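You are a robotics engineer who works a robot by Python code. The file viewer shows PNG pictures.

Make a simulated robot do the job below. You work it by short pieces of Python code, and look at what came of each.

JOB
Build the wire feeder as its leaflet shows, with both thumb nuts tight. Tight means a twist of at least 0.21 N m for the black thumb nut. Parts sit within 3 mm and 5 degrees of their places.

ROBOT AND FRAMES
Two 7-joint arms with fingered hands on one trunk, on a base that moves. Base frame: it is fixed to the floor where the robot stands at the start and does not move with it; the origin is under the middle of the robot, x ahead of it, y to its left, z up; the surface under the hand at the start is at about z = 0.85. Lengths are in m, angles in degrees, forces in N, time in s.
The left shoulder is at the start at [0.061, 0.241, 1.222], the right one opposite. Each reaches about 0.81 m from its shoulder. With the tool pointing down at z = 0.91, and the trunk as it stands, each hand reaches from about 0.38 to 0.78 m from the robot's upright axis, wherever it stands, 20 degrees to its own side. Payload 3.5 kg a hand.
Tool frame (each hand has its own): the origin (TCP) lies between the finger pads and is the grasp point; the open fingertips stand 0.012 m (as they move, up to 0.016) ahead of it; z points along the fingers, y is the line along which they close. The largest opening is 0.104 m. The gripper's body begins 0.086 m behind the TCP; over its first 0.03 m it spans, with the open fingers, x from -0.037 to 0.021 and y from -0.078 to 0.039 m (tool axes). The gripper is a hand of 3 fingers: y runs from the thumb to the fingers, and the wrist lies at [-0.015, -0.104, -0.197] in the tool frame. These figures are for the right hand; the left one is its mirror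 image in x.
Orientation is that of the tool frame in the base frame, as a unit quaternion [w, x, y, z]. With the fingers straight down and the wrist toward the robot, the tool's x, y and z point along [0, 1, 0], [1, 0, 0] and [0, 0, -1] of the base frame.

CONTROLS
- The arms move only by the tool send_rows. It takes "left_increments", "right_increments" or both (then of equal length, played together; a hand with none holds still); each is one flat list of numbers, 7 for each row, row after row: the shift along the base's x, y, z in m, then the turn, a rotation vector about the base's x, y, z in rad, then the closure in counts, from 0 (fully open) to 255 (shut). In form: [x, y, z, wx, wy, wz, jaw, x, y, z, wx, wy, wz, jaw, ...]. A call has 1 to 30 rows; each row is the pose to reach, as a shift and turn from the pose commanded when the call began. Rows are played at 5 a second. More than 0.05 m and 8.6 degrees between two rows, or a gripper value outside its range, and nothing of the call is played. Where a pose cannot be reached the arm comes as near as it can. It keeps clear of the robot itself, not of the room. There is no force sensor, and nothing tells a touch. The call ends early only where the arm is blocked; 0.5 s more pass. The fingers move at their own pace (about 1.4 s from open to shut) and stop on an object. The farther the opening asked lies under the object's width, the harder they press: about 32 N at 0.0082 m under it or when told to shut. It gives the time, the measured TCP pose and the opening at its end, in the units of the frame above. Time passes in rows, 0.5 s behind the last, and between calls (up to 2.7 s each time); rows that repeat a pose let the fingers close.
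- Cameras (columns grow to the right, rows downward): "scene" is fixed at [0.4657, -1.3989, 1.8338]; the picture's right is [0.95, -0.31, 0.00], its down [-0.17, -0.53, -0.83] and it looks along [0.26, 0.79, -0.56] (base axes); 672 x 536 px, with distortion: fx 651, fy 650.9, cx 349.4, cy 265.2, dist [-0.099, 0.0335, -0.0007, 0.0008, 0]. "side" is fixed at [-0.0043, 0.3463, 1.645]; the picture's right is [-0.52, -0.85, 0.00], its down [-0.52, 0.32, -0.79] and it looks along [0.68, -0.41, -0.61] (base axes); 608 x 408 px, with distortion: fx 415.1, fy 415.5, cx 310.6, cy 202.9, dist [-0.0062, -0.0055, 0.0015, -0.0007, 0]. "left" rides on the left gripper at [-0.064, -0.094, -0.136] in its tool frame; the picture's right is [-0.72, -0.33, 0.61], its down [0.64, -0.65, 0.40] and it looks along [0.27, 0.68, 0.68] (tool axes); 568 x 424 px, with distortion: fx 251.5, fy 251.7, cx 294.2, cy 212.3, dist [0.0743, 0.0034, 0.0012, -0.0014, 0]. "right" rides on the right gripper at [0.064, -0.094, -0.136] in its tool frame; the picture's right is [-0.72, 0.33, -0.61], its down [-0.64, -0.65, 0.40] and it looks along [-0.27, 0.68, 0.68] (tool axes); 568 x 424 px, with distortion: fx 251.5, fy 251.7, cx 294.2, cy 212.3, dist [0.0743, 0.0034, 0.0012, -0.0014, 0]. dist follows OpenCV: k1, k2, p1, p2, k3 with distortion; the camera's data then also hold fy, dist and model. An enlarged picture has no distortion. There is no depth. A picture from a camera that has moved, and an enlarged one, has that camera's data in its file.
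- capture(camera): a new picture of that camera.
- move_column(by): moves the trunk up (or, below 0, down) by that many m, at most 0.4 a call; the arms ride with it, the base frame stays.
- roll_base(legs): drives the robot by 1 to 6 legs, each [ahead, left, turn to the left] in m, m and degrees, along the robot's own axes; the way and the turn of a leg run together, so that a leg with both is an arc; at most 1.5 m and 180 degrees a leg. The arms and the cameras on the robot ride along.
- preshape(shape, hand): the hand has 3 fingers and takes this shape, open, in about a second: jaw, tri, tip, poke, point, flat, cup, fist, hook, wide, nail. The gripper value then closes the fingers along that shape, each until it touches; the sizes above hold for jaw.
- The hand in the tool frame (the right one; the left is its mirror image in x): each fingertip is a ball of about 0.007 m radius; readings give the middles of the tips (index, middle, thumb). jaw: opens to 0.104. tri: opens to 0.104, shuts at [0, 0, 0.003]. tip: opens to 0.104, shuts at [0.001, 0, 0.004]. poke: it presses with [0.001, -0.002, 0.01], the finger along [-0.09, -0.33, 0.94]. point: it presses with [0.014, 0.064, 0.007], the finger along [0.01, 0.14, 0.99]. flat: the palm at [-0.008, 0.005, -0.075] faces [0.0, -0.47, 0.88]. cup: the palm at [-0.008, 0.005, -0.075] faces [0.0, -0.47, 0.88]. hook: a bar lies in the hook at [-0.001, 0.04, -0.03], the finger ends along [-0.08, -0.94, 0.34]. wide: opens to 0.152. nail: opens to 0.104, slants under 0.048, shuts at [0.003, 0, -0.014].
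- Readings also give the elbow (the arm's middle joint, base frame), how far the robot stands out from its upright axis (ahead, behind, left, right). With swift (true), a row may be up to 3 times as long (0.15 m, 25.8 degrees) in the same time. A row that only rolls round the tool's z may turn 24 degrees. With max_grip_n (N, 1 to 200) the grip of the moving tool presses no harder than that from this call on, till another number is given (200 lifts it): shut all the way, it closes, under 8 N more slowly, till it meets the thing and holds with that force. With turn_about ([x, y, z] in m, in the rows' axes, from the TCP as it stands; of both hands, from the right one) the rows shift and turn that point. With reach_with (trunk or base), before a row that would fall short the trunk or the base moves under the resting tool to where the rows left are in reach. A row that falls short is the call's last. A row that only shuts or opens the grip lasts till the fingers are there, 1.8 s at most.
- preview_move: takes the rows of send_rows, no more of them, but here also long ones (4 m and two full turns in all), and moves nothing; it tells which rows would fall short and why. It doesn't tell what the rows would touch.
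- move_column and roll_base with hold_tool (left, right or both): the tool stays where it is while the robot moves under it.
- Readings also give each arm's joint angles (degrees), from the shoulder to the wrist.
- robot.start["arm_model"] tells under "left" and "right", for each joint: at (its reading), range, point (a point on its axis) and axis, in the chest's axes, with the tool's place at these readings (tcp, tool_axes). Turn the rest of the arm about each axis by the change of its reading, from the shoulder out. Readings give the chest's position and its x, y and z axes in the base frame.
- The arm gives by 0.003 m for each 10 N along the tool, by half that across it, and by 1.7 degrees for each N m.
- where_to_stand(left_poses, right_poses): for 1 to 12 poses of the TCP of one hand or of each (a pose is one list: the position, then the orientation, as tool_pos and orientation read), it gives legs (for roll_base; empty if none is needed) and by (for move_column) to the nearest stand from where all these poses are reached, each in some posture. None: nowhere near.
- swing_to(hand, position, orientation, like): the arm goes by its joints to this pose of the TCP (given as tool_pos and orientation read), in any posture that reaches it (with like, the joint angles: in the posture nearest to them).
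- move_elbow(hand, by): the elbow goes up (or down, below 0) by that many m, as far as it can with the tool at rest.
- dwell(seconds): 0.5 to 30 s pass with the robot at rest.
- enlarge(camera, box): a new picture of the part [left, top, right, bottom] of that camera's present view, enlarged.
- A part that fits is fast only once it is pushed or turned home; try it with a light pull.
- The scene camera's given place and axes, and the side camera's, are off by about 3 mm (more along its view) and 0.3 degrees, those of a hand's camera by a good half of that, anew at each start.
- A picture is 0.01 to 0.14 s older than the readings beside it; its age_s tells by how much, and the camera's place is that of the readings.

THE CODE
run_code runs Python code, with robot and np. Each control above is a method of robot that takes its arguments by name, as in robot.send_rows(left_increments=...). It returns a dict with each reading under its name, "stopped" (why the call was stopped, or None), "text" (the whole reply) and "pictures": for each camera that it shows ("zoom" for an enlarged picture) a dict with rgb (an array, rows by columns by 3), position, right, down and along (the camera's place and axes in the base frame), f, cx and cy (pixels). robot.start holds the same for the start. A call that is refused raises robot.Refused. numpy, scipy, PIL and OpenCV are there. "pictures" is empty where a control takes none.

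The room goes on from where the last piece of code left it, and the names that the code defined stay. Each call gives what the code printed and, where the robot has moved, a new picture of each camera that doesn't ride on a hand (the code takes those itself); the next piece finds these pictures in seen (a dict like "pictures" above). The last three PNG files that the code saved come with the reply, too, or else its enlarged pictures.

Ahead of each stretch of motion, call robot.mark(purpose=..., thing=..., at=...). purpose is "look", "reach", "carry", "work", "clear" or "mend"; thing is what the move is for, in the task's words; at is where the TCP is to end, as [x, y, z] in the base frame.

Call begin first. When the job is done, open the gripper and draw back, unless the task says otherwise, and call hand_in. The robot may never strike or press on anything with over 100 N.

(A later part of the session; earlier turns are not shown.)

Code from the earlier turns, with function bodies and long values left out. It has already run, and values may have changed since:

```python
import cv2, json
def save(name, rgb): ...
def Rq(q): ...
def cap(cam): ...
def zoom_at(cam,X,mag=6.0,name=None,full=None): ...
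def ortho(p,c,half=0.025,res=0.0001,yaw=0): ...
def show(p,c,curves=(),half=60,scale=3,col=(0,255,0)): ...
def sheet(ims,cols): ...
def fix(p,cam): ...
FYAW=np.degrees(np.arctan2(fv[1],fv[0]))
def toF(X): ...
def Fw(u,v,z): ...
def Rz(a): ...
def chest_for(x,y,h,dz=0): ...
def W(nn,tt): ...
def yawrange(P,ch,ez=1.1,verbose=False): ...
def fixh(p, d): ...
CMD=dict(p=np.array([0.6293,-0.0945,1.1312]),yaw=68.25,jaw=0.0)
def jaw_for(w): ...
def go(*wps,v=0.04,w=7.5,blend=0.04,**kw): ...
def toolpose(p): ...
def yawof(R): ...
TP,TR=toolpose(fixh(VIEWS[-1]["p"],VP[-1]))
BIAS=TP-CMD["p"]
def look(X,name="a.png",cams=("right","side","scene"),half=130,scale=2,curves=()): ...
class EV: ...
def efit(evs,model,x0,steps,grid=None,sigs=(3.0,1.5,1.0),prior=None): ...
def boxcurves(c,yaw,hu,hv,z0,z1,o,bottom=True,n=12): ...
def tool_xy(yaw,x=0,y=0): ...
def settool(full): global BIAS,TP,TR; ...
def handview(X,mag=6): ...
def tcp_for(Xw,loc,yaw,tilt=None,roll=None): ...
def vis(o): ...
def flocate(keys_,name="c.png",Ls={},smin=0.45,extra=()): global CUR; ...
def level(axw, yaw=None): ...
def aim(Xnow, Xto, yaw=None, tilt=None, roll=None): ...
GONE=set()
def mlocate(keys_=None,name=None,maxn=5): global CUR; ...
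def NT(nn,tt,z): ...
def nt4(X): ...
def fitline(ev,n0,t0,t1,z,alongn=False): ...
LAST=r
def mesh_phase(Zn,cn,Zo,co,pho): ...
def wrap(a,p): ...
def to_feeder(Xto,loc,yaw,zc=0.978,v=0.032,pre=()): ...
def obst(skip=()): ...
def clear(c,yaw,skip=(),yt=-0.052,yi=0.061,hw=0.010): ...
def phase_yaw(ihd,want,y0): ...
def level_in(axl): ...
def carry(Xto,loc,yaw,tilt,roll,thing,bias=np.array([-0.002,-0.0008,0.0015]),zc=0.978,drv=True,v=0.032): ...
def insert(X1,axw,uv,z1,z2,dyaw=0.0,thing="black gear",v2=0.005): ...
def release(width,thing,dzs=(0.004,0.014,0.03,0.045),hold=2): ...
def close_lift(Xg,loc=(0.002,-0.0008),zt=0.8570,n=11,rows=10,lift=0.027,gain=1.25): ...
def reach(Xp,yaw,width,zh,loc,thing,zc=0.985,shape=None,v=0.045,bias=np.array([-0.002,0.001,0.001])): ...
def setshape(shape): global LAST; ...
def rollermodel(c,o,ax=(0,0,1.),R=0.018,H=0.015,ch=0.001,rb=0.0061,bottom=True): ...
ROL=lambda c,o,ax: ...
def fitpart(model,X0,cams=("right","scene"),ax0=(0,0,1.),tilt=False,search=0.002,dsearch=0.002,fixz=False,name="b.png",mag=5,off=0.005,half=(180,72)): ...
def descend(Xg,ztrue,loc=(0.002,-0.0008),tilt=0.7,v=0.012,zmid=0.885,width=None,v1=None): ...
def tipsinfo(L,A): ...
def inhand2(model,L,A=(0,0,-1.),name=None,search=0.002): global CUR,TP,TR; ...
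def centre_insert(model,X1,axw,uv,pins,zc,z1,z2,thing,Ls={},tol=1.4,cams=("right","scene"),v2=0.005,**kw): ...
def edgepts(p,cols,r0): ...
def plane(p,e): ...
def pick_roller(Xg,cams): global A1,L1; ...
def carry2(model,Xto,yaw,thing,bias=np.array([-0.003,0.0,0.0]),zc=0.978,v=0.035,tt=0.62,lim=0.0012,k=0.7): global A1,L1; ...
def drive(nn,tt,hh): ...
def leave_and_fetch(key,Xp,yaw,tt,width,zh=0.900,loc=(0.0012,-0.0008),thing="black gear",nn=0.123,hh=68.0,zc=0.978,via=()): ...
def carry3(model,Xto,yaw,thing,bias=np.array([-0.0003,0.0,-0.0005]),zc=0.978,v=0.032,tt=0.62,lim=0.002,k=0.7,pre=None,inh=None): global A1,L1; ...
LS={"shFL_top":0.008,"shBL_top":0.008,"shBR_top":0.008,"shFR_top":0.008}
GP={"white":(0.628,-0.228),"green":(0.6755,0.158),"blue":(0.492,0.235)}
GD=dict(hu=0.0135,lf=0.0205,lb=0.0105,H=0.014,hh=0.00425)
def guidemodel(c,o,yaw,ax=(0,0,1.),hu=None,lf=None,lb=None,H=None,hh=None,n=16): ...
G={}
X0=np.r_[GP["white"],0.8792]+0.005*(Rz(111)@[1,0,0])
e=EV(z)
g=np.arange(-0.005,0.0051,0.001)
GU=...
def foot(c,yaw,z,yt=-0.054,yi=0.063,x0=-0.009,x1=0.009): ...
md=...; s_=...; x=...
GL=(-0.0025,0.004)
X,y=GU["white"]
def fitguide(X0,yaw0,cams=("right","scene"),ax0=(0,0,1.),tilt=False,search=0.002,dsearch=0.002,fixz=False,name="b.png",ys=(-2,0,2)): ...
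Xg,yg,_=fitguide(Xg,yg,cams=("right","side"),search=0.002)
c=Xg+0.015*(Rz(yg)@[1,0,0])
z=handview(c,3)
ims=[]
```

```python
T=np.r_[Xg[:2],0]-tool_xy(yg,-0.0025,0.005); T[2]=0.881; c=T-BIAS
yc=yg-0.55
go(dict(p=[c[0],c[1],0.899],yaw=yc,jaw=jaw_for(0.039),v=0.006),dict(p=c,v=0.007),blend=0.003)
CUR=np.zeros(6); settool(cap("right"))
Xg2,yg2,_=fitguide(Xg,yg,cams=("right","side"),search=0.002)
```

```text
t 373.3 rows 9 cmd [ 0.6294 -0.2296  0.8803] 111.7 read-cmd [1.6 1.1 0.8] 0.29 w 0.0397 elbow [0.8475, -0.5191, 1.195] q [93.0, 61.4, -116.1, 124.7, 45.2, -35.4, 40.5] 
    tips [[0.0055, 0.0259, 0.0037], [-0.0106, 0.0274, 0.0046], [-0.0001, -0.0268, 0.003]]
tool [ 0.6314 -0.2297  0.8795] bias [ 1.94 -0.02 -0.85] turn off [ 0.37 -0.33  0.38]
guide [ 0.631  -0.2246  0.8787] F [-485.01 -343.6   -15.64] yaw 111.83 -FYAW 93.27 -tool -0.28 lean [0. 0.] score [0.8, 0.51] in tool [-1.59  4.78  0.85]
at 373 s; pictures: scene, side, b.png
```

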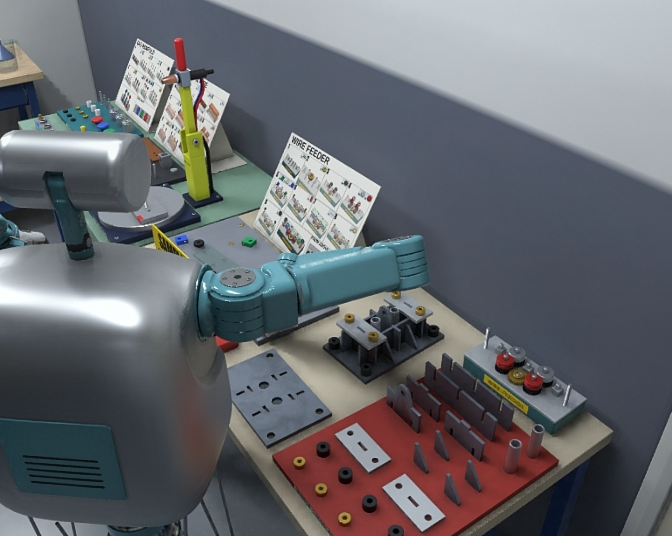

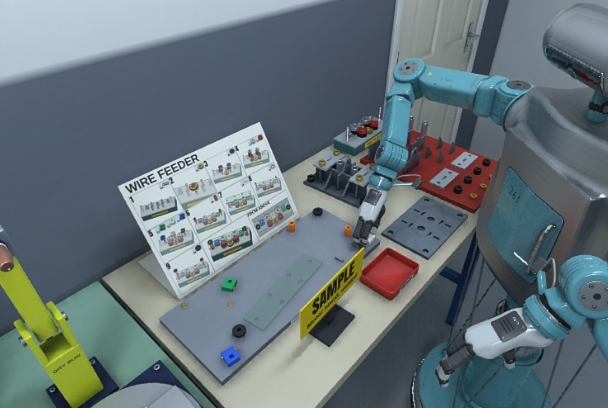

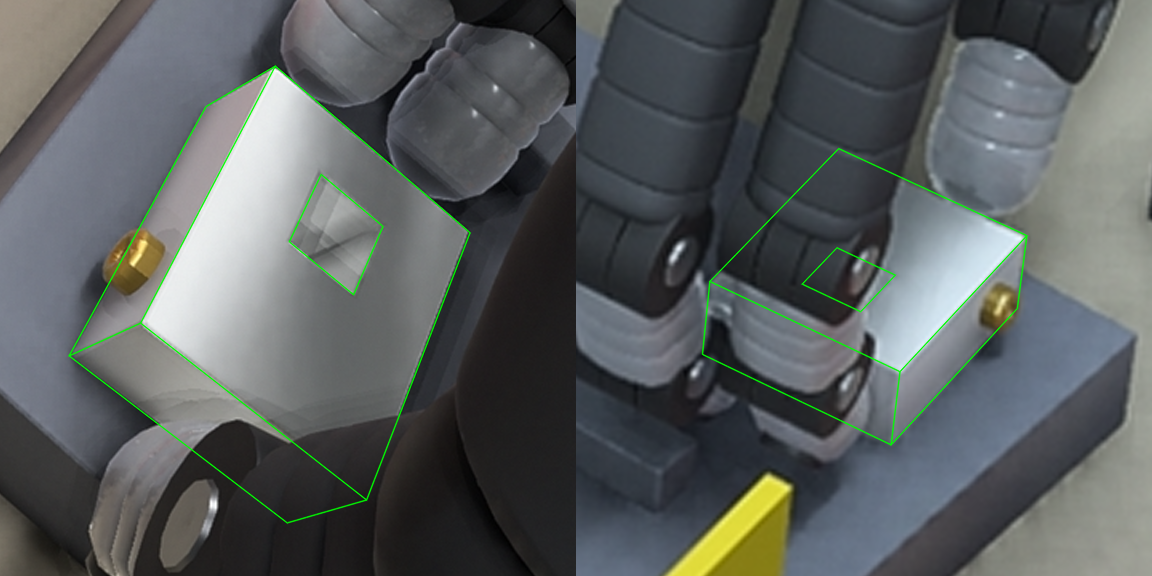

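```python
def inhandG(L,dy,A=(0,0,-1.),name=None,search=0.002):
    global CUR,TP,TR
    CUR=np.zeros(6); TP,TR=toolpose(fixh(cap("right"),CUR))
    X,yw,axw=fitguide(TP+TR@L,yawof(TR)+dy,cams=("right",),ax0=TR@np.array(A),tilt=True,name=name,dsearch=0.0004,search=search)
    return TR.T@(X-TP),wrap(yw-yawof(TR),360),TR.T@axw
close_lift(Xg2,loc=(-0.002,0.0043),zt=TP[2]-0.0024,n=10,rows=8,gain=1.0,lift=0)
La,dya,Aa=inhandG(np.array([-0.002,0.0043,-0.001]),0)
go(dict(p=CMD["p"]+[0,0,0.027],v=0.007))
L1,DY,A1=inhandG(La,dya,name="b.png"); tipsinfo(L1,A1)
```

```text
dp [-0.5606  0.2958 -2.4   ]
t 376.2 rows 10 cmd [ 0.6289 -0.2293  0.8779] 111.7 read-cmd [2.2 0.5 0.3] 0.29 w 0.0288 elbow [0.8459, -0.5169, 1.1919] q [92.5, 61.0, -115.9, 124.4, 44.6, -35.4, 41.0] 
    tips [[0.006, 0.0214, 0.0036], [-0.0116, 0.0209, 0.0042], [0.0009, -0.0217, 0.0031]]
guide [ 0.6302 -0.2227  0.8784] F [-487.12 -343.74  -15.93] yaw 109.76 -FYAW 91.19 -tool -2.36 lean [-0.12  0.04] score [0.71] in tool [-2.81  5.07 -0.62]
t 377.8 rows 6 cmd [ 0.6289 -0.2293  0.9049] 111.7 read-cmd [2.3 0.6 0.2] 0.18 w 0.0288 elbow [0.8495, -0.5212, 1.207] q [96.7, 62.5, -115.2, 126.9, 50.4, -37.7, 38.1] 
    tips [[0.006, 0.0214, 0.0036], [-0.0116, 0.0209, 0.0042], [0.0009, -0.0217, 0.0031]]
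guide [ 0.6295 -0.2235  0.9064] F [-486.61 -344.69   12.08] yaw 109.82 -FYAW 91.26 -tool -2.27 lean [-0.24  0.16] score [0.7] in tool [-2.72  5.07 -0.62]
   tips under top mm [4.1 4.6 4. ] radial [18.5 18.2 27. ]
at 378 s; pictures: scene, side, b.png
```

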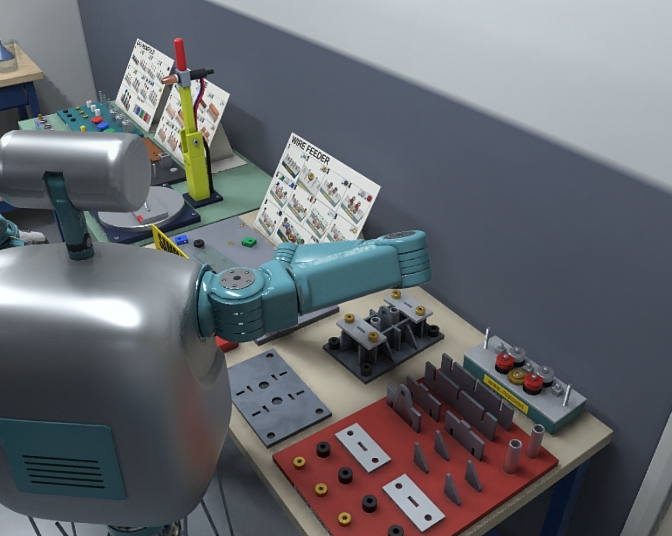

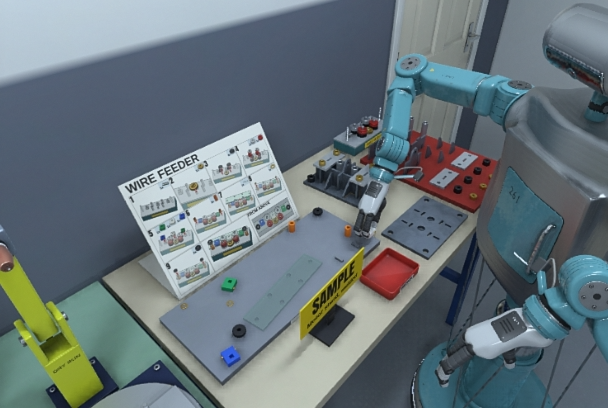

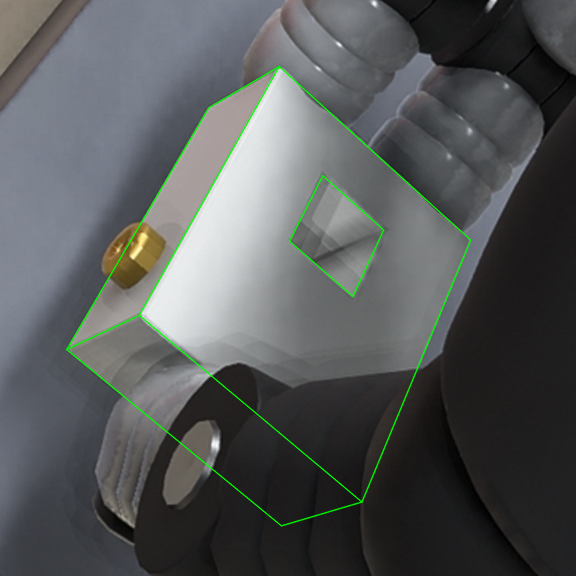

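```python
GONE.add("white")
PEG={"blue":(-77.1,13.4),"white":(0,13.4),"green":(77.0,13.4)}
tl,rl=level_in(A1)*0.7
carry(Fw(*PEG["white"],45),L1,FYAW-DY-0.2,tl,rl,"white guide",bias=np.array([0.0005,0.0,-0.001]),zc=0.990,drv=False,v=0.035)
flocate(["studL_top","shBL_top","shFL_top"],Ls=LS)
X1,y1,axw=fitguide(TP+TR@L1,yawof(TR)+DY,tilt=True)
_=look(Fw(0,10,32))
```

```text
t 383.1 rows 25 cmd [ 1.1177 -0.57    0.9396] 20.6 read-cmd [1.7 3.5 1.1] 0.4 w 0.0292 elbow [0.7848, -0.7674, 1.1727] q [117.8, 113.3, -115.0, 80.4, 68.4, -47.6, 22.8] 
    tips [[0.007, 0.0201, 0.0025], [-0.0109, 0.0197, 0.0044], [0.0009, -0.0217, 0.0031]]
[('studL_top', [0.1, -0.1], 0.8), ('shBL_top', [-0.3, -0.6], 0.69), ('shFL_top', [-0.1, -0.5], 0.95)] res [0.15 0.25 0.05]
tool [ 1.1183 -0.568   0.9405] bias [0.58 1.98 0.87] turn off [-0.22 -0.61  0.42]
guide [ 1.1233 -0.5687  0.9418] F [-2.15 13.46 47.47] yaw 19.58 -FYAW 1.01 -tool -1.48 lean [-0.36 -0.07] score [0.75, 0.8] in tool [-2.44  4.44 -1.17]
at 383 s; pictures: scene, side, c.png, b.png, a.png
```

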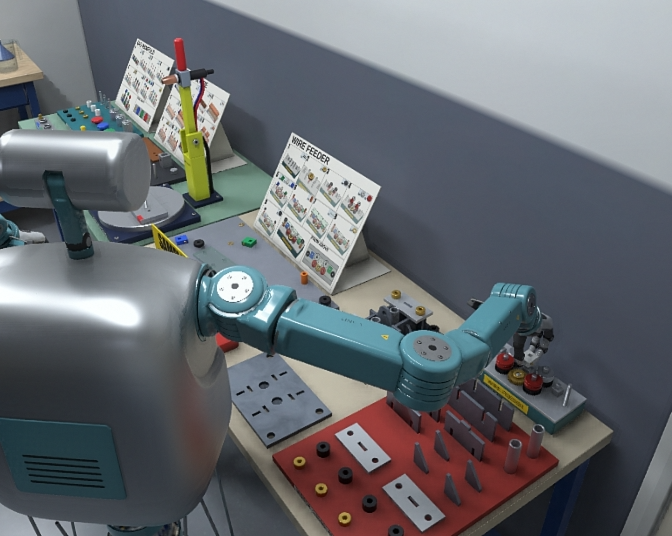

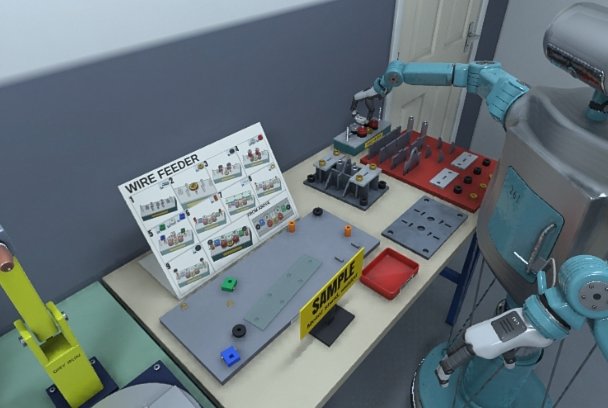

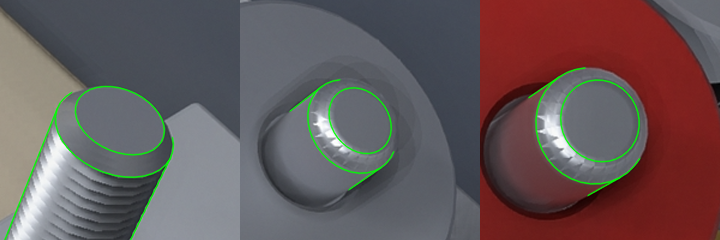

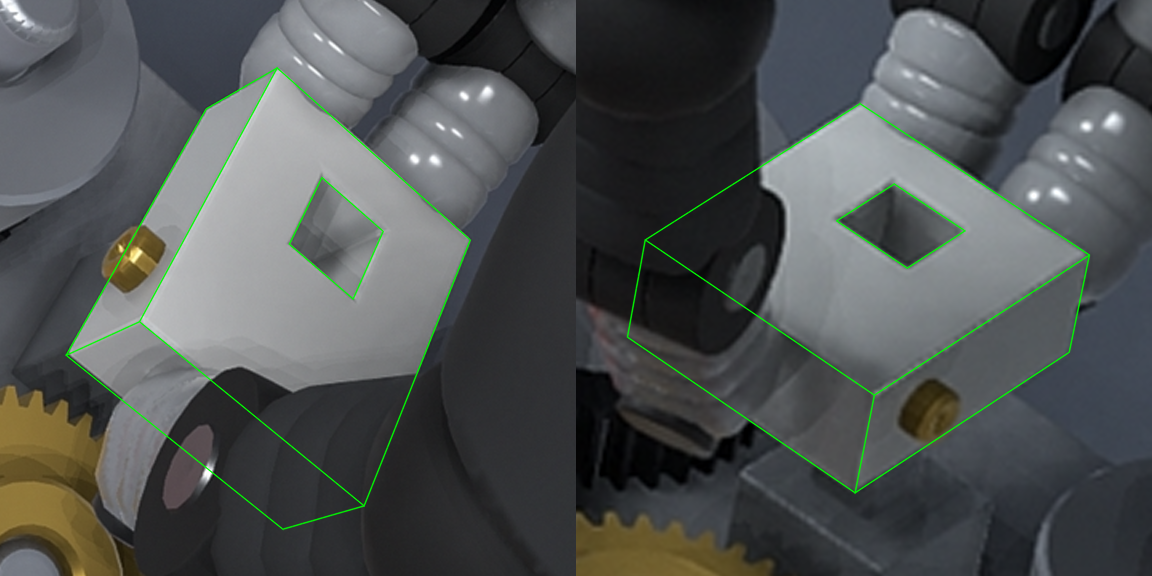

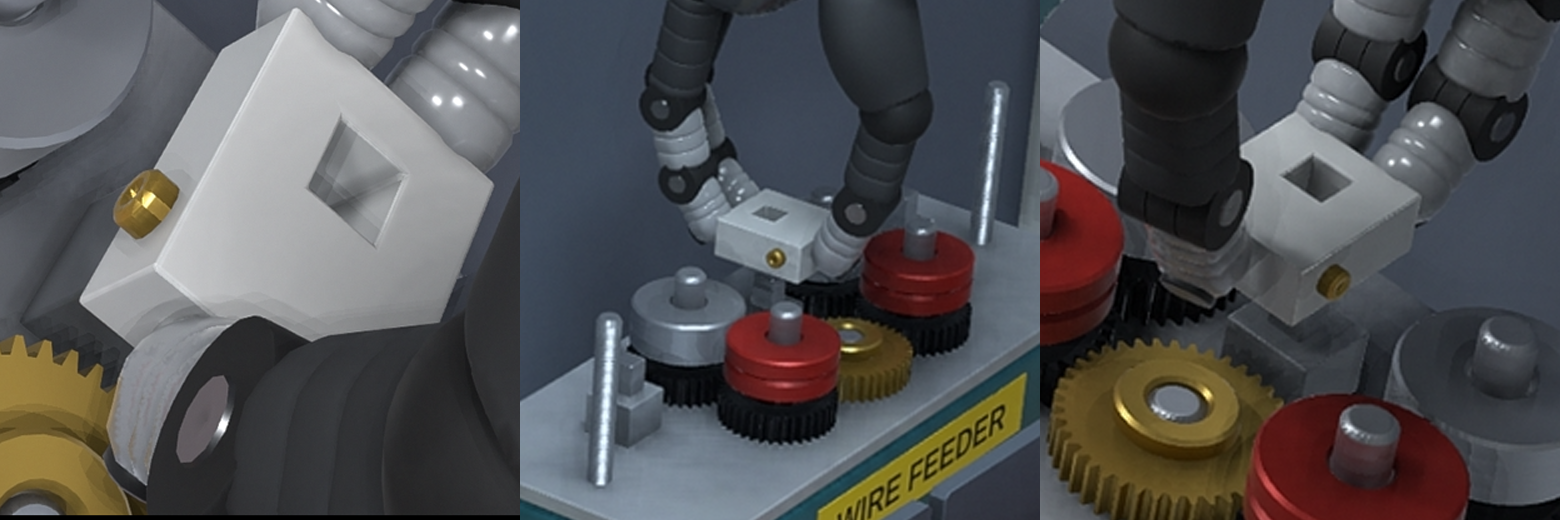

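```python
def centreG(X1,y1,axw,uv,pins,z,cams=("right","scene")):
    L=TR.T@(X1-TP); tl,rl=level(axw)
    go(aim(X1,Fw(*uv,z),yaw=CMD["yaw"]+FYAW-y1,tilt=tl,roll=rl),v=0.003)
    flocate(pins,Ls=LS,name=None)
    return fitguide(TP+TR@L,FYAW,tilt=True,search=0.001,dsearch=0.001,cams=cams,ys=(0,))
pins=["studL_top","shBL_top","shFL_top"]
X1,y1,axw=centreG(X1,y1,axw,PEG["white"],pins,41.0)
err=toF(X1)[:2]-PEG["white"]
if np.abs(err).max()<0.9:
    insert(X1,axw,PEG["white"],39.3,29.5,dyaw=FYAW-y1,thing="white guide",v2=0.003)
    flocate(pins,Ls=LS,name=None)
    X2,y2,ax2=fitguide(TP+TR@L1,FYAW,tilt=True,search=0.003,dsearch=0.003)
    _=look(Fw(0,10,25))
```

```text
t 384.3 rows 4 cmd [ 1.1183 -0.572   0.9332] 19.6 read-cmd [1.5 1.7 0.2] 0.17 w 0.0292 elbow [0.7884, -0.7646, 1.1702] q [117.8, 113.0, -116.4, 79.3, 68.8, -46.6, 23.6] 
    tips [[0.007, 0.0201, 0.0025], [-0.0109, 0.0197, 0.0044], [0.0009, -0.0217, 0.0031]]
[('studL_top', [-0.4, -0.3], 0.77), ('shBL_top', [-0.8, -0.6], 0.69), ('shFL_top', [-0.5, -0.4], 0.97)] res [0.11 0.24 0.06]
tool [ 1.1192 -0.5713  0.9331] bias [ 0.87  0.65 -0.09] turn off [ 0.02 -0.52  0.37]
guide [ 1.1242 -0.5721  0.9343] F [ 1.34 13.27 40.  ] yaw 18.37 -FYAW -0.19 -tool -1.62 lean [ 0.42 -0.19] score [0.73, 0.77] in tool [-2.42  4.46 -1.14]
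at 384 s; pictures: scene, side, b.png
```

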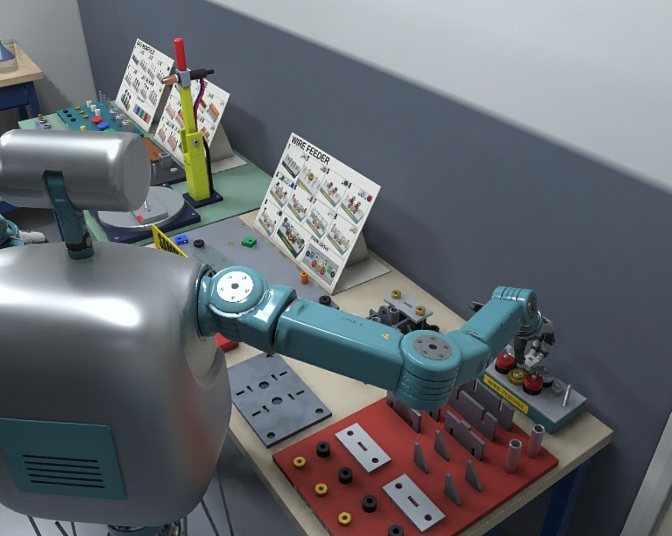

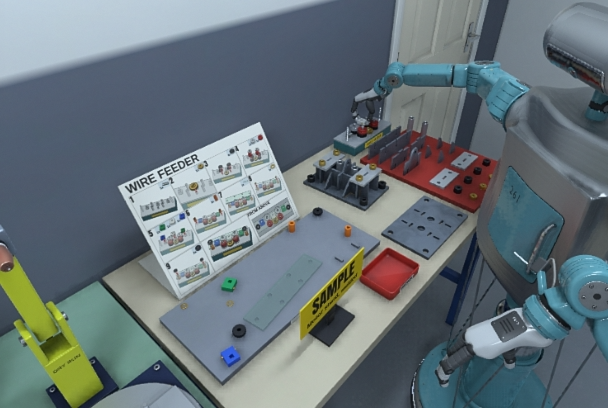

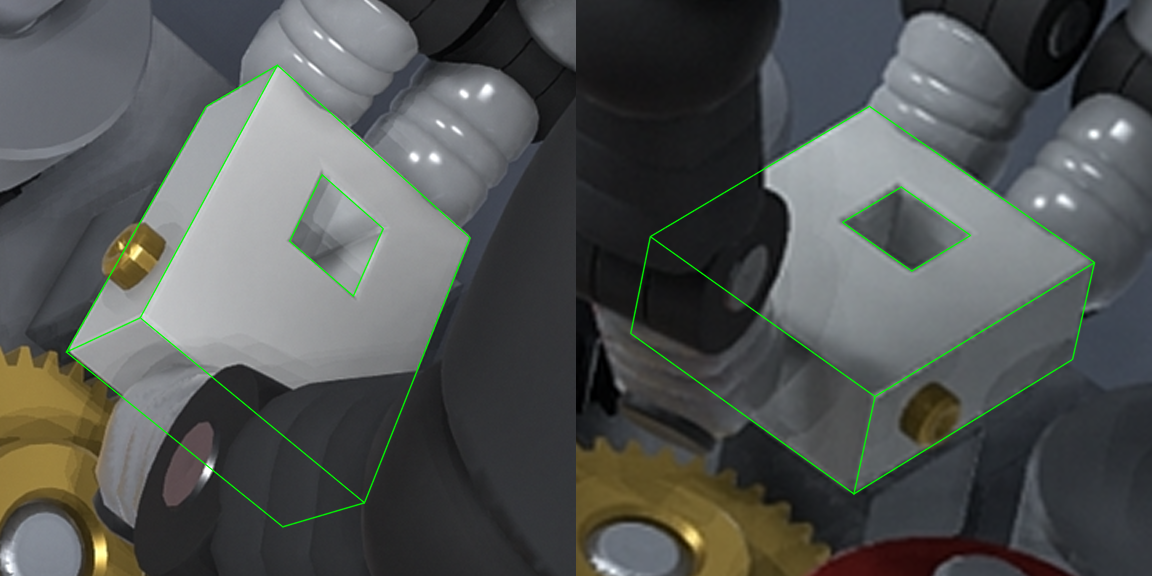

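```python
go(aim(X1,Fw(*PEG["white"],40.0)),v=0.003)
flocate(pins,Ls=LS,name=None)
X1,y1,axw=fitguide(TP+TR@L1,FYAW,tilt=True,search=0.001,dsearch=0.001,ys=(0,))
err=toF(X1)[:2]-PEG["white"]
def insertG(X1,uv,thing,pins,z2=29.5,gain=0.6):
    f=toF(X1); to=f[:2]+gain*(np.array(uv)-f[:2])
    d1=aim(X1,Fw(*to,38.8)); d2=aim(X1,Fw(*to,z2))
    robot.mark(purpose="carry",thing=thing,at=[float(x) for x in d2["p"]])
    L=TR.T@(X1-TP)
    go(dict(d1,v=0.0015),dict(d2,v=0.003),blend=0.0)
    flocate(pins,Ls=LS,name=None)
    r=fitguide(TP+TR@L,FYAW,tilt=True,search=0.003,dsearch=0.003)
    _=look(Fw(uv[0],10,25)); return r
if np.abs(err).max()<0.9: X2,y2,ax2=insertG(X1,PEG["white"],"white guide",pins)
```

```text
t 384.8 rows 1 cmd [ 1.118  -0.5707  0.9332] 19.6 read-cmd [ 0.1  1.6 -0.1] 0.33 w 0.0292 elbow [0.7884, -0.7646, 1.1702] q [117.7, 113.0, -116.4, 79.5, 68.6, -46.6, 23.9] 
    tips [[0.007, 0.0201, 0.0025], [-0.0109, 0.0197, 0.0044], [0.0009, -0.0217, 0.0031]]
[('studL_top', [0.9, -0.0], 0.81), ('shBL_top', [0.4, -0.1], 0.7), ('shFL_top', [0.9, -0.0], 0.98)] res [0.09 0.28 0.09]
tool [ 1.1189 -0.5697  0.9328] bias [ 0.92  0.96 -0.37] turn off [-0.02 -0.49  0.41]
guide [ 1.1238 -0.5704  0.9342] F [-0.33 13.44 39.9 ] yaw 18.51 -FYAW -0.05 -tool -1.52 lean [ 0.46 -0.1 ] score [0.71, 0.81] in tool [-2.37  4.36 -1.33]
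t 386.4 rows 6 cmd [ 1.118  -0.5709  0.9228] 19.6 read-cmd [1.7 1.7 0.8] 0.33 w 0.0263 elbow [0.7903, -0.7587, 1.174] q [117.7, 112.4, -118.7, 78.5, 69.0, -44.4, 24.4] 
    tips [[0.005, 0.0209, 0.0041], [-0.0112, 0.0188, 0.0033], [0.0017, -0.022, 0.0028]]
[('studL_top', [-1.1, 0.2], 0.79), ('shBL_top', [-1.5, -0.2], 0.68), ('shFL_top', [-1.2, -0.2], 0.92)] res [0.13 0.26 0.04]
tool [ 1.1192 -0.5698  0.923 ] bias [1.16 1.09 0.16] turn off [ 0.04 -0.56  0.41]
guide [ 1.1234 -0.5706  0.9238] F [-0.3  13.04 29.46] yaw 15.77 -FYAW -2.79 -tool -4.26 lean [-1.31  1.35] score [0.77, 0.79] in tool [-2.23  3.71 -0.76]
at 386 s; pictures: scene, side, b.png, a.png
```

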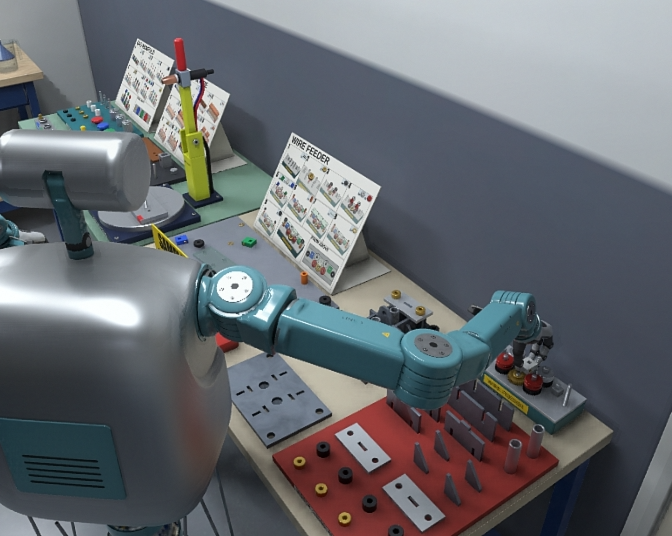

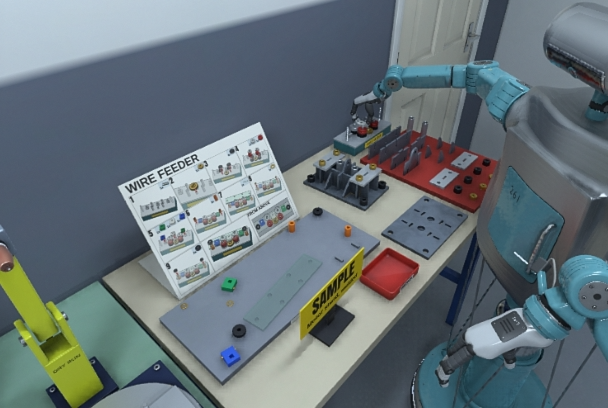

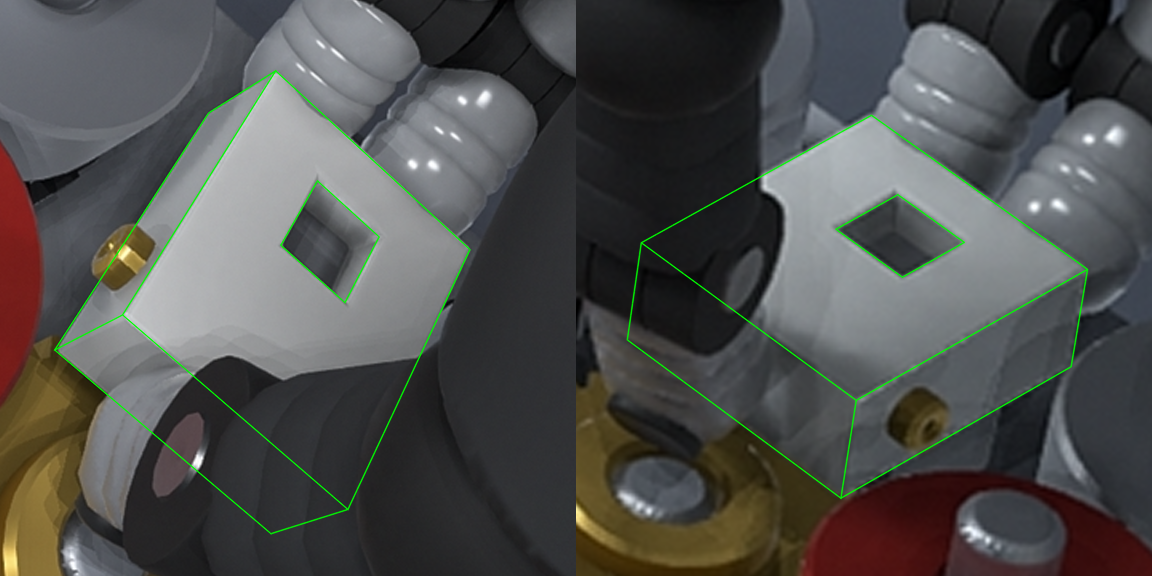

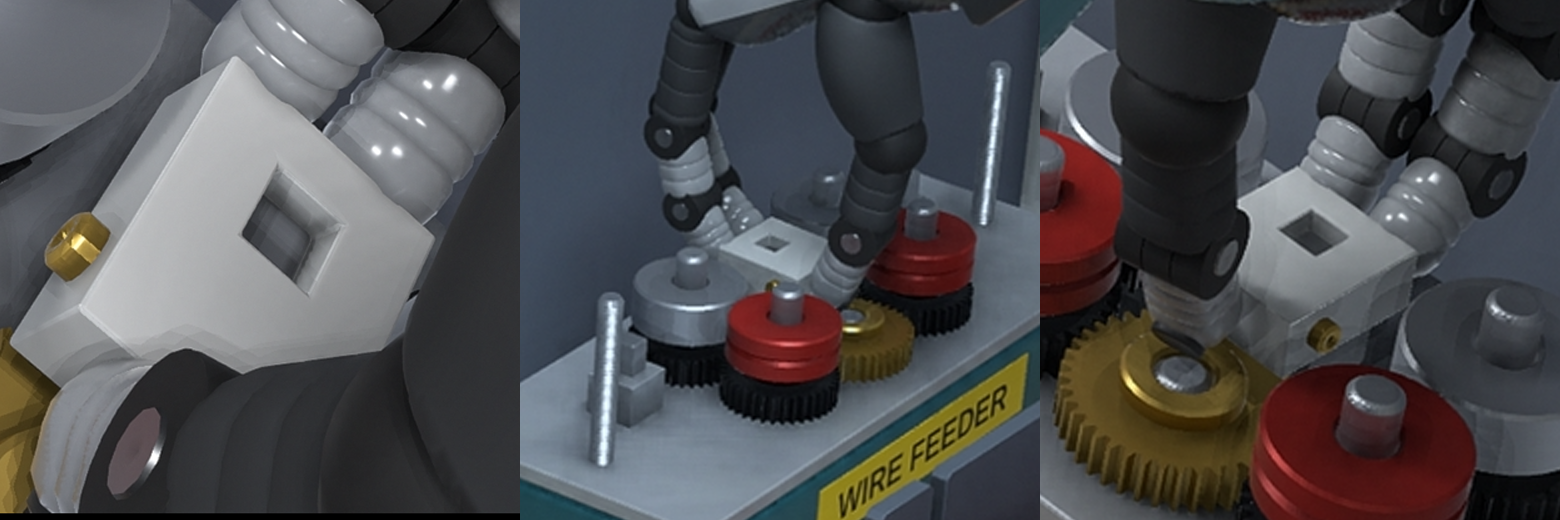

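```python
d=aim(X2,Fw(-0.1,13.3,28.3),yaw=CMD["yaw"]+2.3)
go(d,v=0.002)
release(0.040,"white guide")
flocate(pins,Ls=LS,name=None)
X3,y3,ax3=fitguide(Fw(0,13.4,28.3),FYAW,tilt=True,search=0.001,dsearch=0.002)
```

```text
t 387.0 rows 1 cmd [ 1.1183 -0.5711  0.9216] 21.9 read-cmd [ 1.3  1.2 -0.2] 0.1 w 0.0263 elbow [0.7903, -0.7587, 1.174] q [117.8, 112.3, -119.0, 77.5, 71.6, -43.5, 20.4] 
    tips [[0.005, 0.0209, 0.0041], [-0.0112, 0.0188, 0.0033], [0.0017, -0.022, 0.0028]]
t 389.8 rows 6 cmd [ 1.1183 -0.5711  0.9666] 21.9 read-cmd [ 0.5  1.8 -0.1] 0.1 w 0.0404 elbow [0.7841, -0.7643, 1.1752] q [116.1, 113.6, -108.3, 80.6, 71.1, -52.3, 18.7] 
    tips [[0.0057, 0.0264, 0.0038], [-0.0108, 0.0276, 0.004], [-0.0007, -0.0285, 0.0012]]
[('studL_top', [-0.2, 0.3], 0.81), ('shBL_top', [-0.3, 0.1], 0.67), ('shFL_top', [-0.2, 0.2], 0.99)] res [0.06 0.1  0.04]
tool [ 1.1189 -0.5704  0.9662] bias [ 0.55  0.71 -0.44] turn off [ 0.03 -0.43  0.1 ]
guide [ 1.1238 -0.571   0.9221] F [ 0.17 13.22 27.79] yaw 18.86 -FYAW 0.29 -tool -3.16 lean [-0.15 -0.12] score [1.09, 1.25] in tool [-2.15  3.99 44.15]
at 390 s; pictures: scene, side, b.png
```

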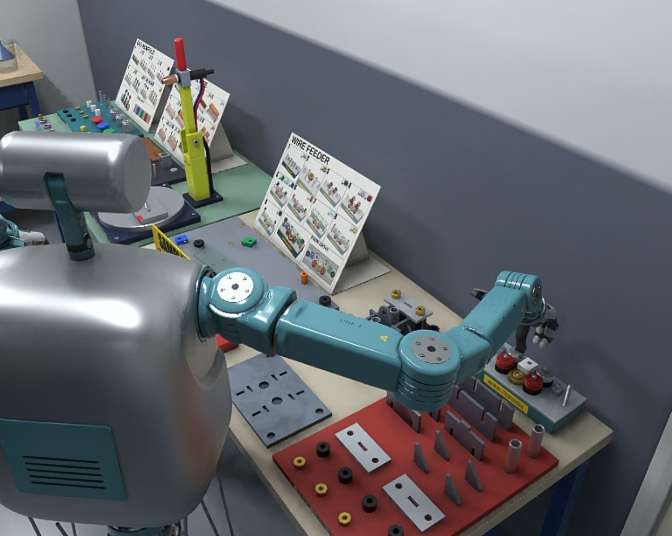

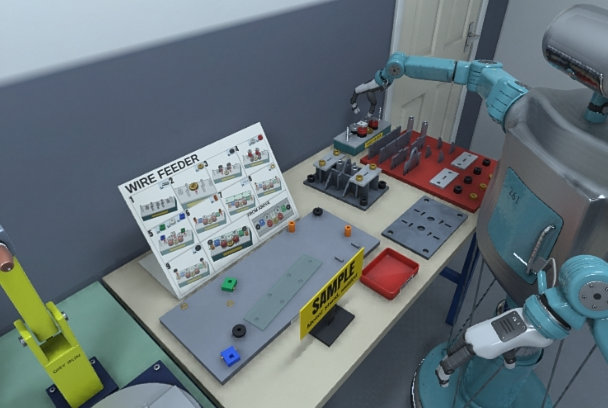

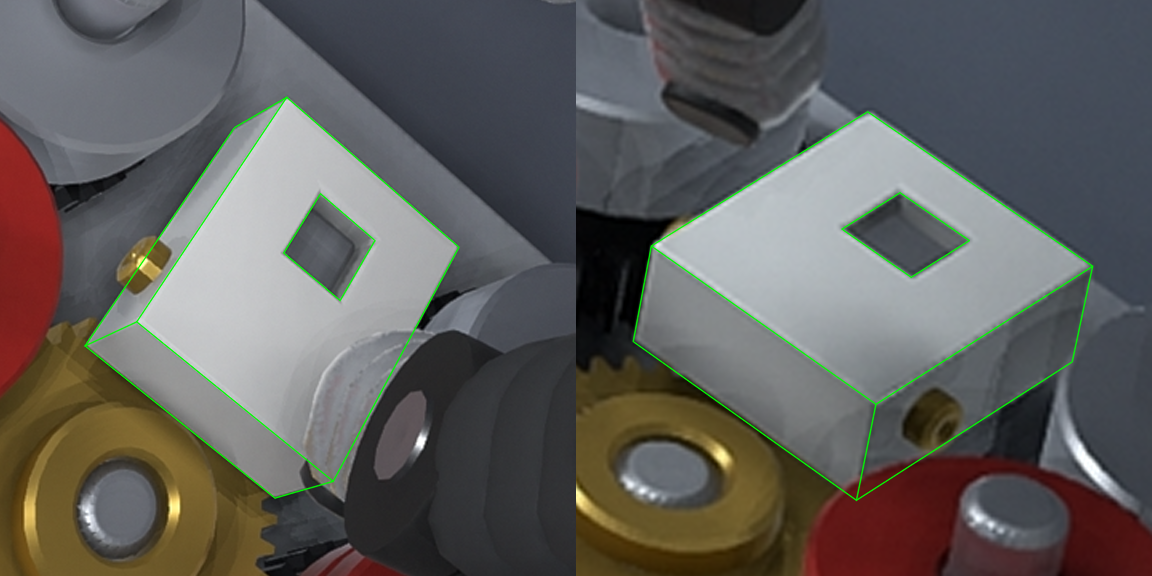

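```python
CMD["p"]=TP.copy()
X,y=GU["green"]
print(yawrange(np.r_[X[:2],0.878],chest_for(*W(0.12,0.28),68)))
leave_and_fetch("green",X,y,0.28,0.044,zh=0.912,loc=(-0.0022,0.0045),thing="green guide",nn=0.121,zc=0.990)
mlocate(["wash1","wash2","nut2"])
Xg,yg,_=fitguide(X,y,cams=("right","scene"),search=0.003)
```

```text
(61, [-79, 181], array([ 54,  55, -62, 103,  35, -65,  58]))
t 393.4 rows 15 cmd [ 0.7843 -0.1558  0.99  ] -44.5 read-cmd [-0.3 -0.1  3. ] 0.56 w 0.0421 elbow [0.7539, -0.3556, 1.2573] q [107.4, 25.3, -115.9, 69.2, 89.8, -107.5, 151.3] 
    tips [[0.0057, 0.0272, 0.0036], [-0.0114, 0.0287, 0.0041], [-0.0002, -0.0304, 0.0036]]
t 395.9 base [ 0.2079 -0.2255 67.8   ] [0.133 0.277] stopped None None cmd [0.6908 0.163  0.99  ] read-cmd [-2.8 -1.3  2.2] 0.59 w 0.0421 elbow [0.6583, -0.0398, 1.2571]
t 397.3 rows 5 cmd [0.6766 0.1612 0.912 ] -44.5 read-cmd [-0.  -0.1 -0.9] 0.45 w 0.0421 elbow [0.6466, -0.0292, 1.2106] q [97.9, 22.9, -116.2, 66.5, 85.7, -101.1, 154.4] 
    tips [[0.0057, 0.0272, 0.0036], [-0.0114, 0.0287, 0.0041], [-0.0002, -0.0304, 0.0036]]
[('wash2', [0.5, -1.1], 1.21)] res [0.04]
tool [0.6757 0.1616 0.9103] bias [-0.99  0.41 -1.72] turn off [-0.77 -0.02  0.48]
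guide [0.6785 0.1568 0.8791] F [-831.46 -177.25  -15.18] yaw -44.83 -FYAW -63.39 -tool -0.77 lean [0. 0.] score [0.62, 0.95] in tool [-1.25  5.09 31.22]
at 397 s; pictures: scene, side, b.png
```

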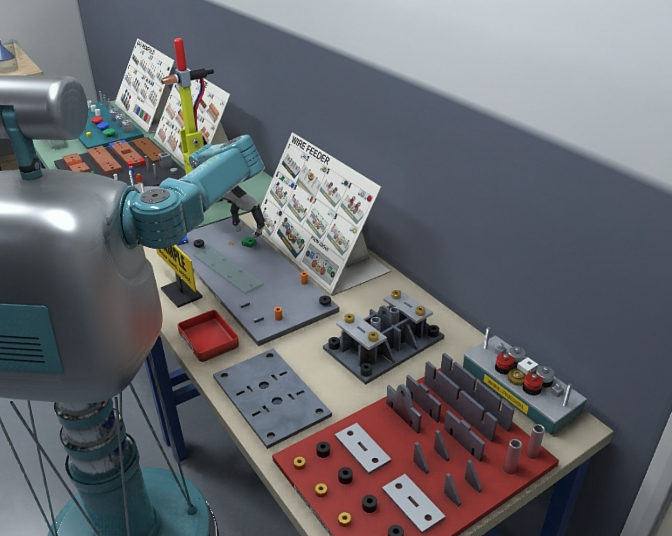

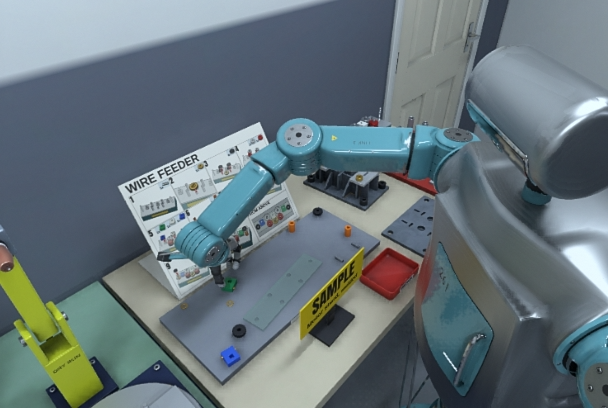

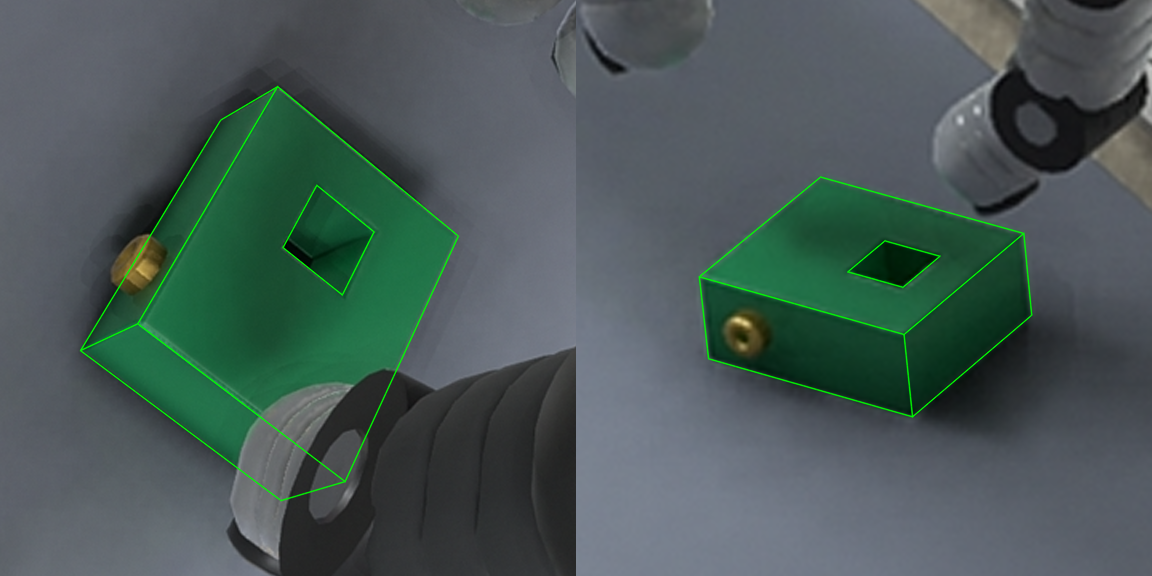

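```python
def pick_guide(Xg,yg,cams,marks,zl=0.928):
    global L1,DY,A1
    T=np.r_[Xg[:2],0]-tool_xy(yg,-0.0022,0.0045); T[2]=0.8808; c=T-BIAS
    yc=CMD["yaw"]+wrap(yg+0.7-yawof(TR),360)
    go(dict(p=[c[0],c[1],0.899],yaw=yc,v=0.009),dict(p=c,v=0.008),blend=0.003)
    mlocate(marks)
    Xg2,yg2,_=fitguide(Xg,yg,cams=cams,search=0.003,name="a.png")
    l=TR.T@(Xg2-TP)
    if abs(l[0]+0.002)>0.003 or abs(l[1]-0.0045)>0.004 or abs(Xg2[2]-0.879)>0.0015: raise RuntimeError("check")
    close_lift(Xg2,loc=(-0.002,0.0045),zt=TP[2]-l[2]-0.0016,n=10,rows=9,gain=0.7,lift=0)
    La,dya,Aa=inhandG(np.array([-0.002,0.0045,-0.001]),-1)
    tipsinfo(La,Aa)
    if La[2]>0.0005: raise RuntimeError("shallow")
    p=CMD["p"]; go(dict(p=[p[0],p[1],p[2]+0.02],v=0.007),dict(p=[p[0],p[1],zl],v=0.012))
    L1,DY,A1=inhandG(La,dya,name="b.png"); tipsinfo(L1,A1)
pick_guide(Xg,yg,("right","scene"),["wash1","wash2"])
```

```text
t 398.6 rows 5 cmd [0.6778 0.1611 0.8825] -44.6 read-cmd [ 0.9  0.4 -1.3] 0.42 w 0.0421 elbow [0.6409, -0.027, 1.1953] q [95.4, 21.2, -118.5, 63.3, 85.9, -97.6, 154.0] 
    tips [[0.0057, 0.0272, 0.0036], [-0.0114, 0.0287, 0.0041], [-0.0002, -0.0304, 0.0036]]
[('wash2', [0.5, -1.4], 1.18)] res [0.04]
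tool [0.6776 0.1617 0.8822] bias [-0.25  0.67 -0.32] turn off [-0.73 -0.1   0.52]
guide [0.6785 0.1562 0.8794] F [-830.93 -177.4   -14.88] yaw -45.17 -FYAW -63.73 -tool -1.07 lean [0. 0.] score [0.61, 0.94] in tool [-3.31  4.49  2.85]
dp [-0.6504 -0.6459 -4.4508]
t 401.3 rows 11 cmd [0.6772 0.1604 0.8781] -44.6 read-cmd [0.5 0.1 1. ] 0.52 w 0.0269 elbow [0.6399, -0.0224, 1.1902] q [94.9, 21.0, -118.5, 62.9, 85.7, -97.3, 154.0] 
    tips [[0.0064, 0.0205, 0.0036], [-0.0111, 0.0204, 0.0047], [-0.0005, -0.021, 0.0026]]
guide [0.6796 0.1548 0.8794] F [-829.25 -176.83  -14.92] yaw -45.59 -FYAW -64.15 -tool -1.56 lean [ 1.34 -1.36] score [0.57] in tool [-3.32  5.54 -0.41]
   tips under top mm [3.4 4.4 4.2] radial [18.  17.  26.5]
t 403.0 rows 7 cmd [0.6772 0.1604 0.928 ] -44.6 read-cmd [-0.2 -0.6  0.8] 0.52 w 0.028 elbow [0.6526, -0.0302, 1.2238] q [100.3, 23.8, -116.2, 68.5, 86.9, -102.6, 154.5] 
    tips [[0.0062, 0.0196, 0.0035], [-0.0112, 0.0211, 0.0029], [-0.0012, -0.0223, 0.0038]]
guide [0.677  0.1529 0.9289] F [-828.29 -179.82   34.56] yaw -43.8 -FYAW -62.37 -tool 0.18 lean [0.89 1.48] score [0.66] in tool [-3.49  4.93 -0.74]
   tips under top mm [4.  3.7 4.6] radial [17.6 17.9 27.3]
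at 403 s; pictures: scene, side, a.png, b.png
```

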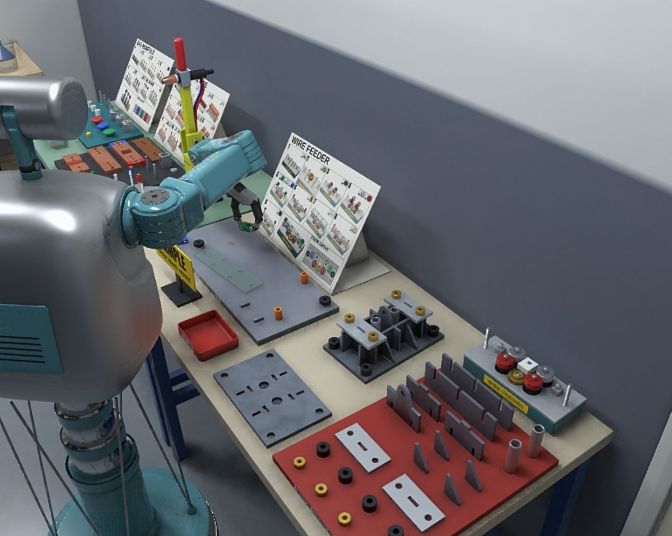

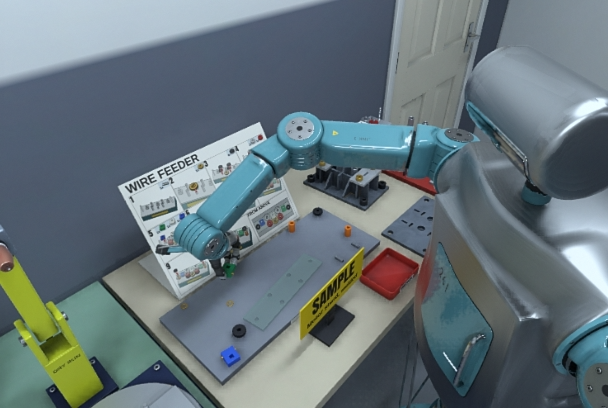

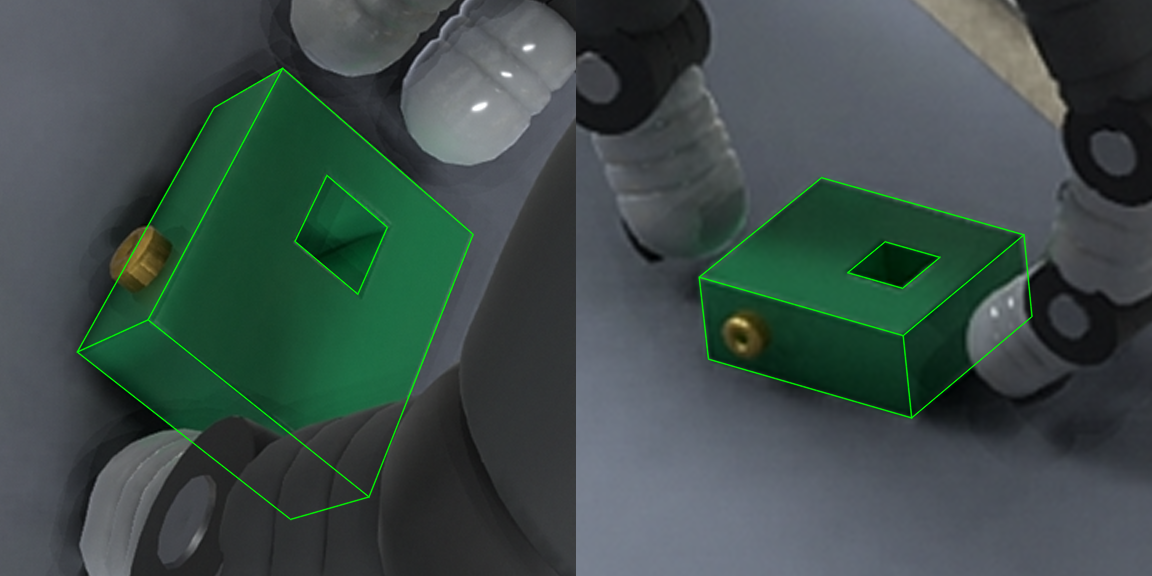

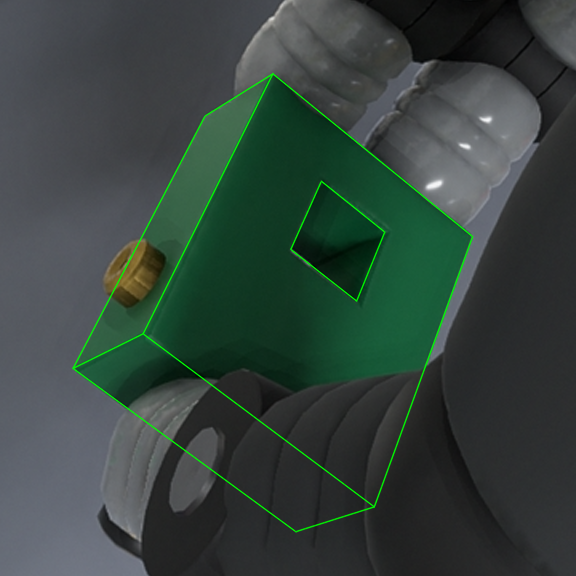

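```python
GONE.add("green")
def carryG(key,pins,pre=None,bias=np.array([0.0005,0.0005,0.0]),zc=0.990,tt=0.62):
    global L1,DY,A1,X1,y1,axw
    Xto=Fw(*PEG[key],45); h=tcp_for(Xto,L1,FYAW,0,0)-bias
    robot.mark(purpose="carry",thing=key+" guide",at=[float(x) for x in h])
    L0=L1.copy(); w0=LAST["right_width"]
    if pre is not None: go(*pre)
    drive(0.123,tt,68.3)
    if abs(LAST["right_width"]-w0)>0.004: raise RuntimeError("lost")
    L1,DY,A1=inhandG(L1,DY,A1)
    if np.linalg.norm(L1-L0)>0.002: raise RuntimeError("creeps")
    off=wrap(yawof(Rq(LAST["right_orientation"]))-CMD["yaw"],360); yaw=FYAW-DY-off
    tl,rl=level_in(A1)*0.7; h=tcp_for(Xto,L1,yaw,tl,rl)-bias; p0=CMD["p"]; d=(h-p0)[:2]/np.linalg.norm((h-p0)[:2])
    go(dict(p=[p0[0]+0.02*d[0],p0[1]+0.02*d[1],zc],yaw=CMD["yaw"]+0.1*(yaw-CMD["yaw"]),v=0.022),dict(p=[h[0],h[1],zc],yaw=yaw,tilt=tl,roll=rl,v=0.034),dict(p=h,v=0.013),blend=0.022)
    flocate(pins,Ls=LS)
    X1,y1,axw=fitguide(TP+TR@L1,yawof(TR)+DY,tilt=True)
pins=["shBL_top","shFL_top","shBR_top","shFR_top"]
carryG("green",pins)
_=look(Fw(77,10,32))
```

```text
t 405.6 base [ 0.2902 -0.5558 67.4   ] [0.114 0.616] stopped None None cmd [ 0.7622 -0.1737  0.928 ] read-cmd [3.4 0.2 1.4] 0.45 w 0.0271 elbow [0.7402, -0.3683, 1.2181]
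guide [ 0.7673 -0.1814  0.9294] F [-482.63 -200.72   35.08] yaw -45.07 -FYAW -63.63 -tool -0.56 lean [ 0.64 -0.  ] score [0.68] in tool [-3.38  4.85 -0.49]
t 410.8 rows 25 cmd [ 1.1422 -0.6426  0.9387] 18.7 read-cmd [ 2.6 -1.  -0.6] 0.55 w 0.0257 elbow [0.7752, -0.7669, 1.1537] q [130.7, 112.9, -118.7, 63.4, 75.1, -48.8, 3.0] 
    tips [[0.0051, 0.0201, 0.0042], [-0.0096, 0.0205, 0.0035], [-0.0002, -0.0221, 0.0026]]
[('shBL_top', [0.1, 1.1], 0.71), ('shFL_top', [0.1, 1.2], 0.96), ('shBR_top', [-0.1, 1.1], 0.65), ('shFR_top', [0.3, 1.0], 0.93)] res [0.01 0.06 0.21 0.19]
tool [ 1.1445 -0.645   0.9376] bias [ 2.3  -2.39 -1.11] turn off [-0.17 -0.85  0.53]
guide [ 1.1493 -0.6457  0.9389] F [79.16 13.67 44.64] yaw 17.57 -FYAW -0.99 -tool -1.64 lean [-0.63  0.59] score [0.58, 0.65] in tool [-2.28  4.33 -1.17]
at 411 s; pictures: scene, side, c.png, b.png, a.png
```

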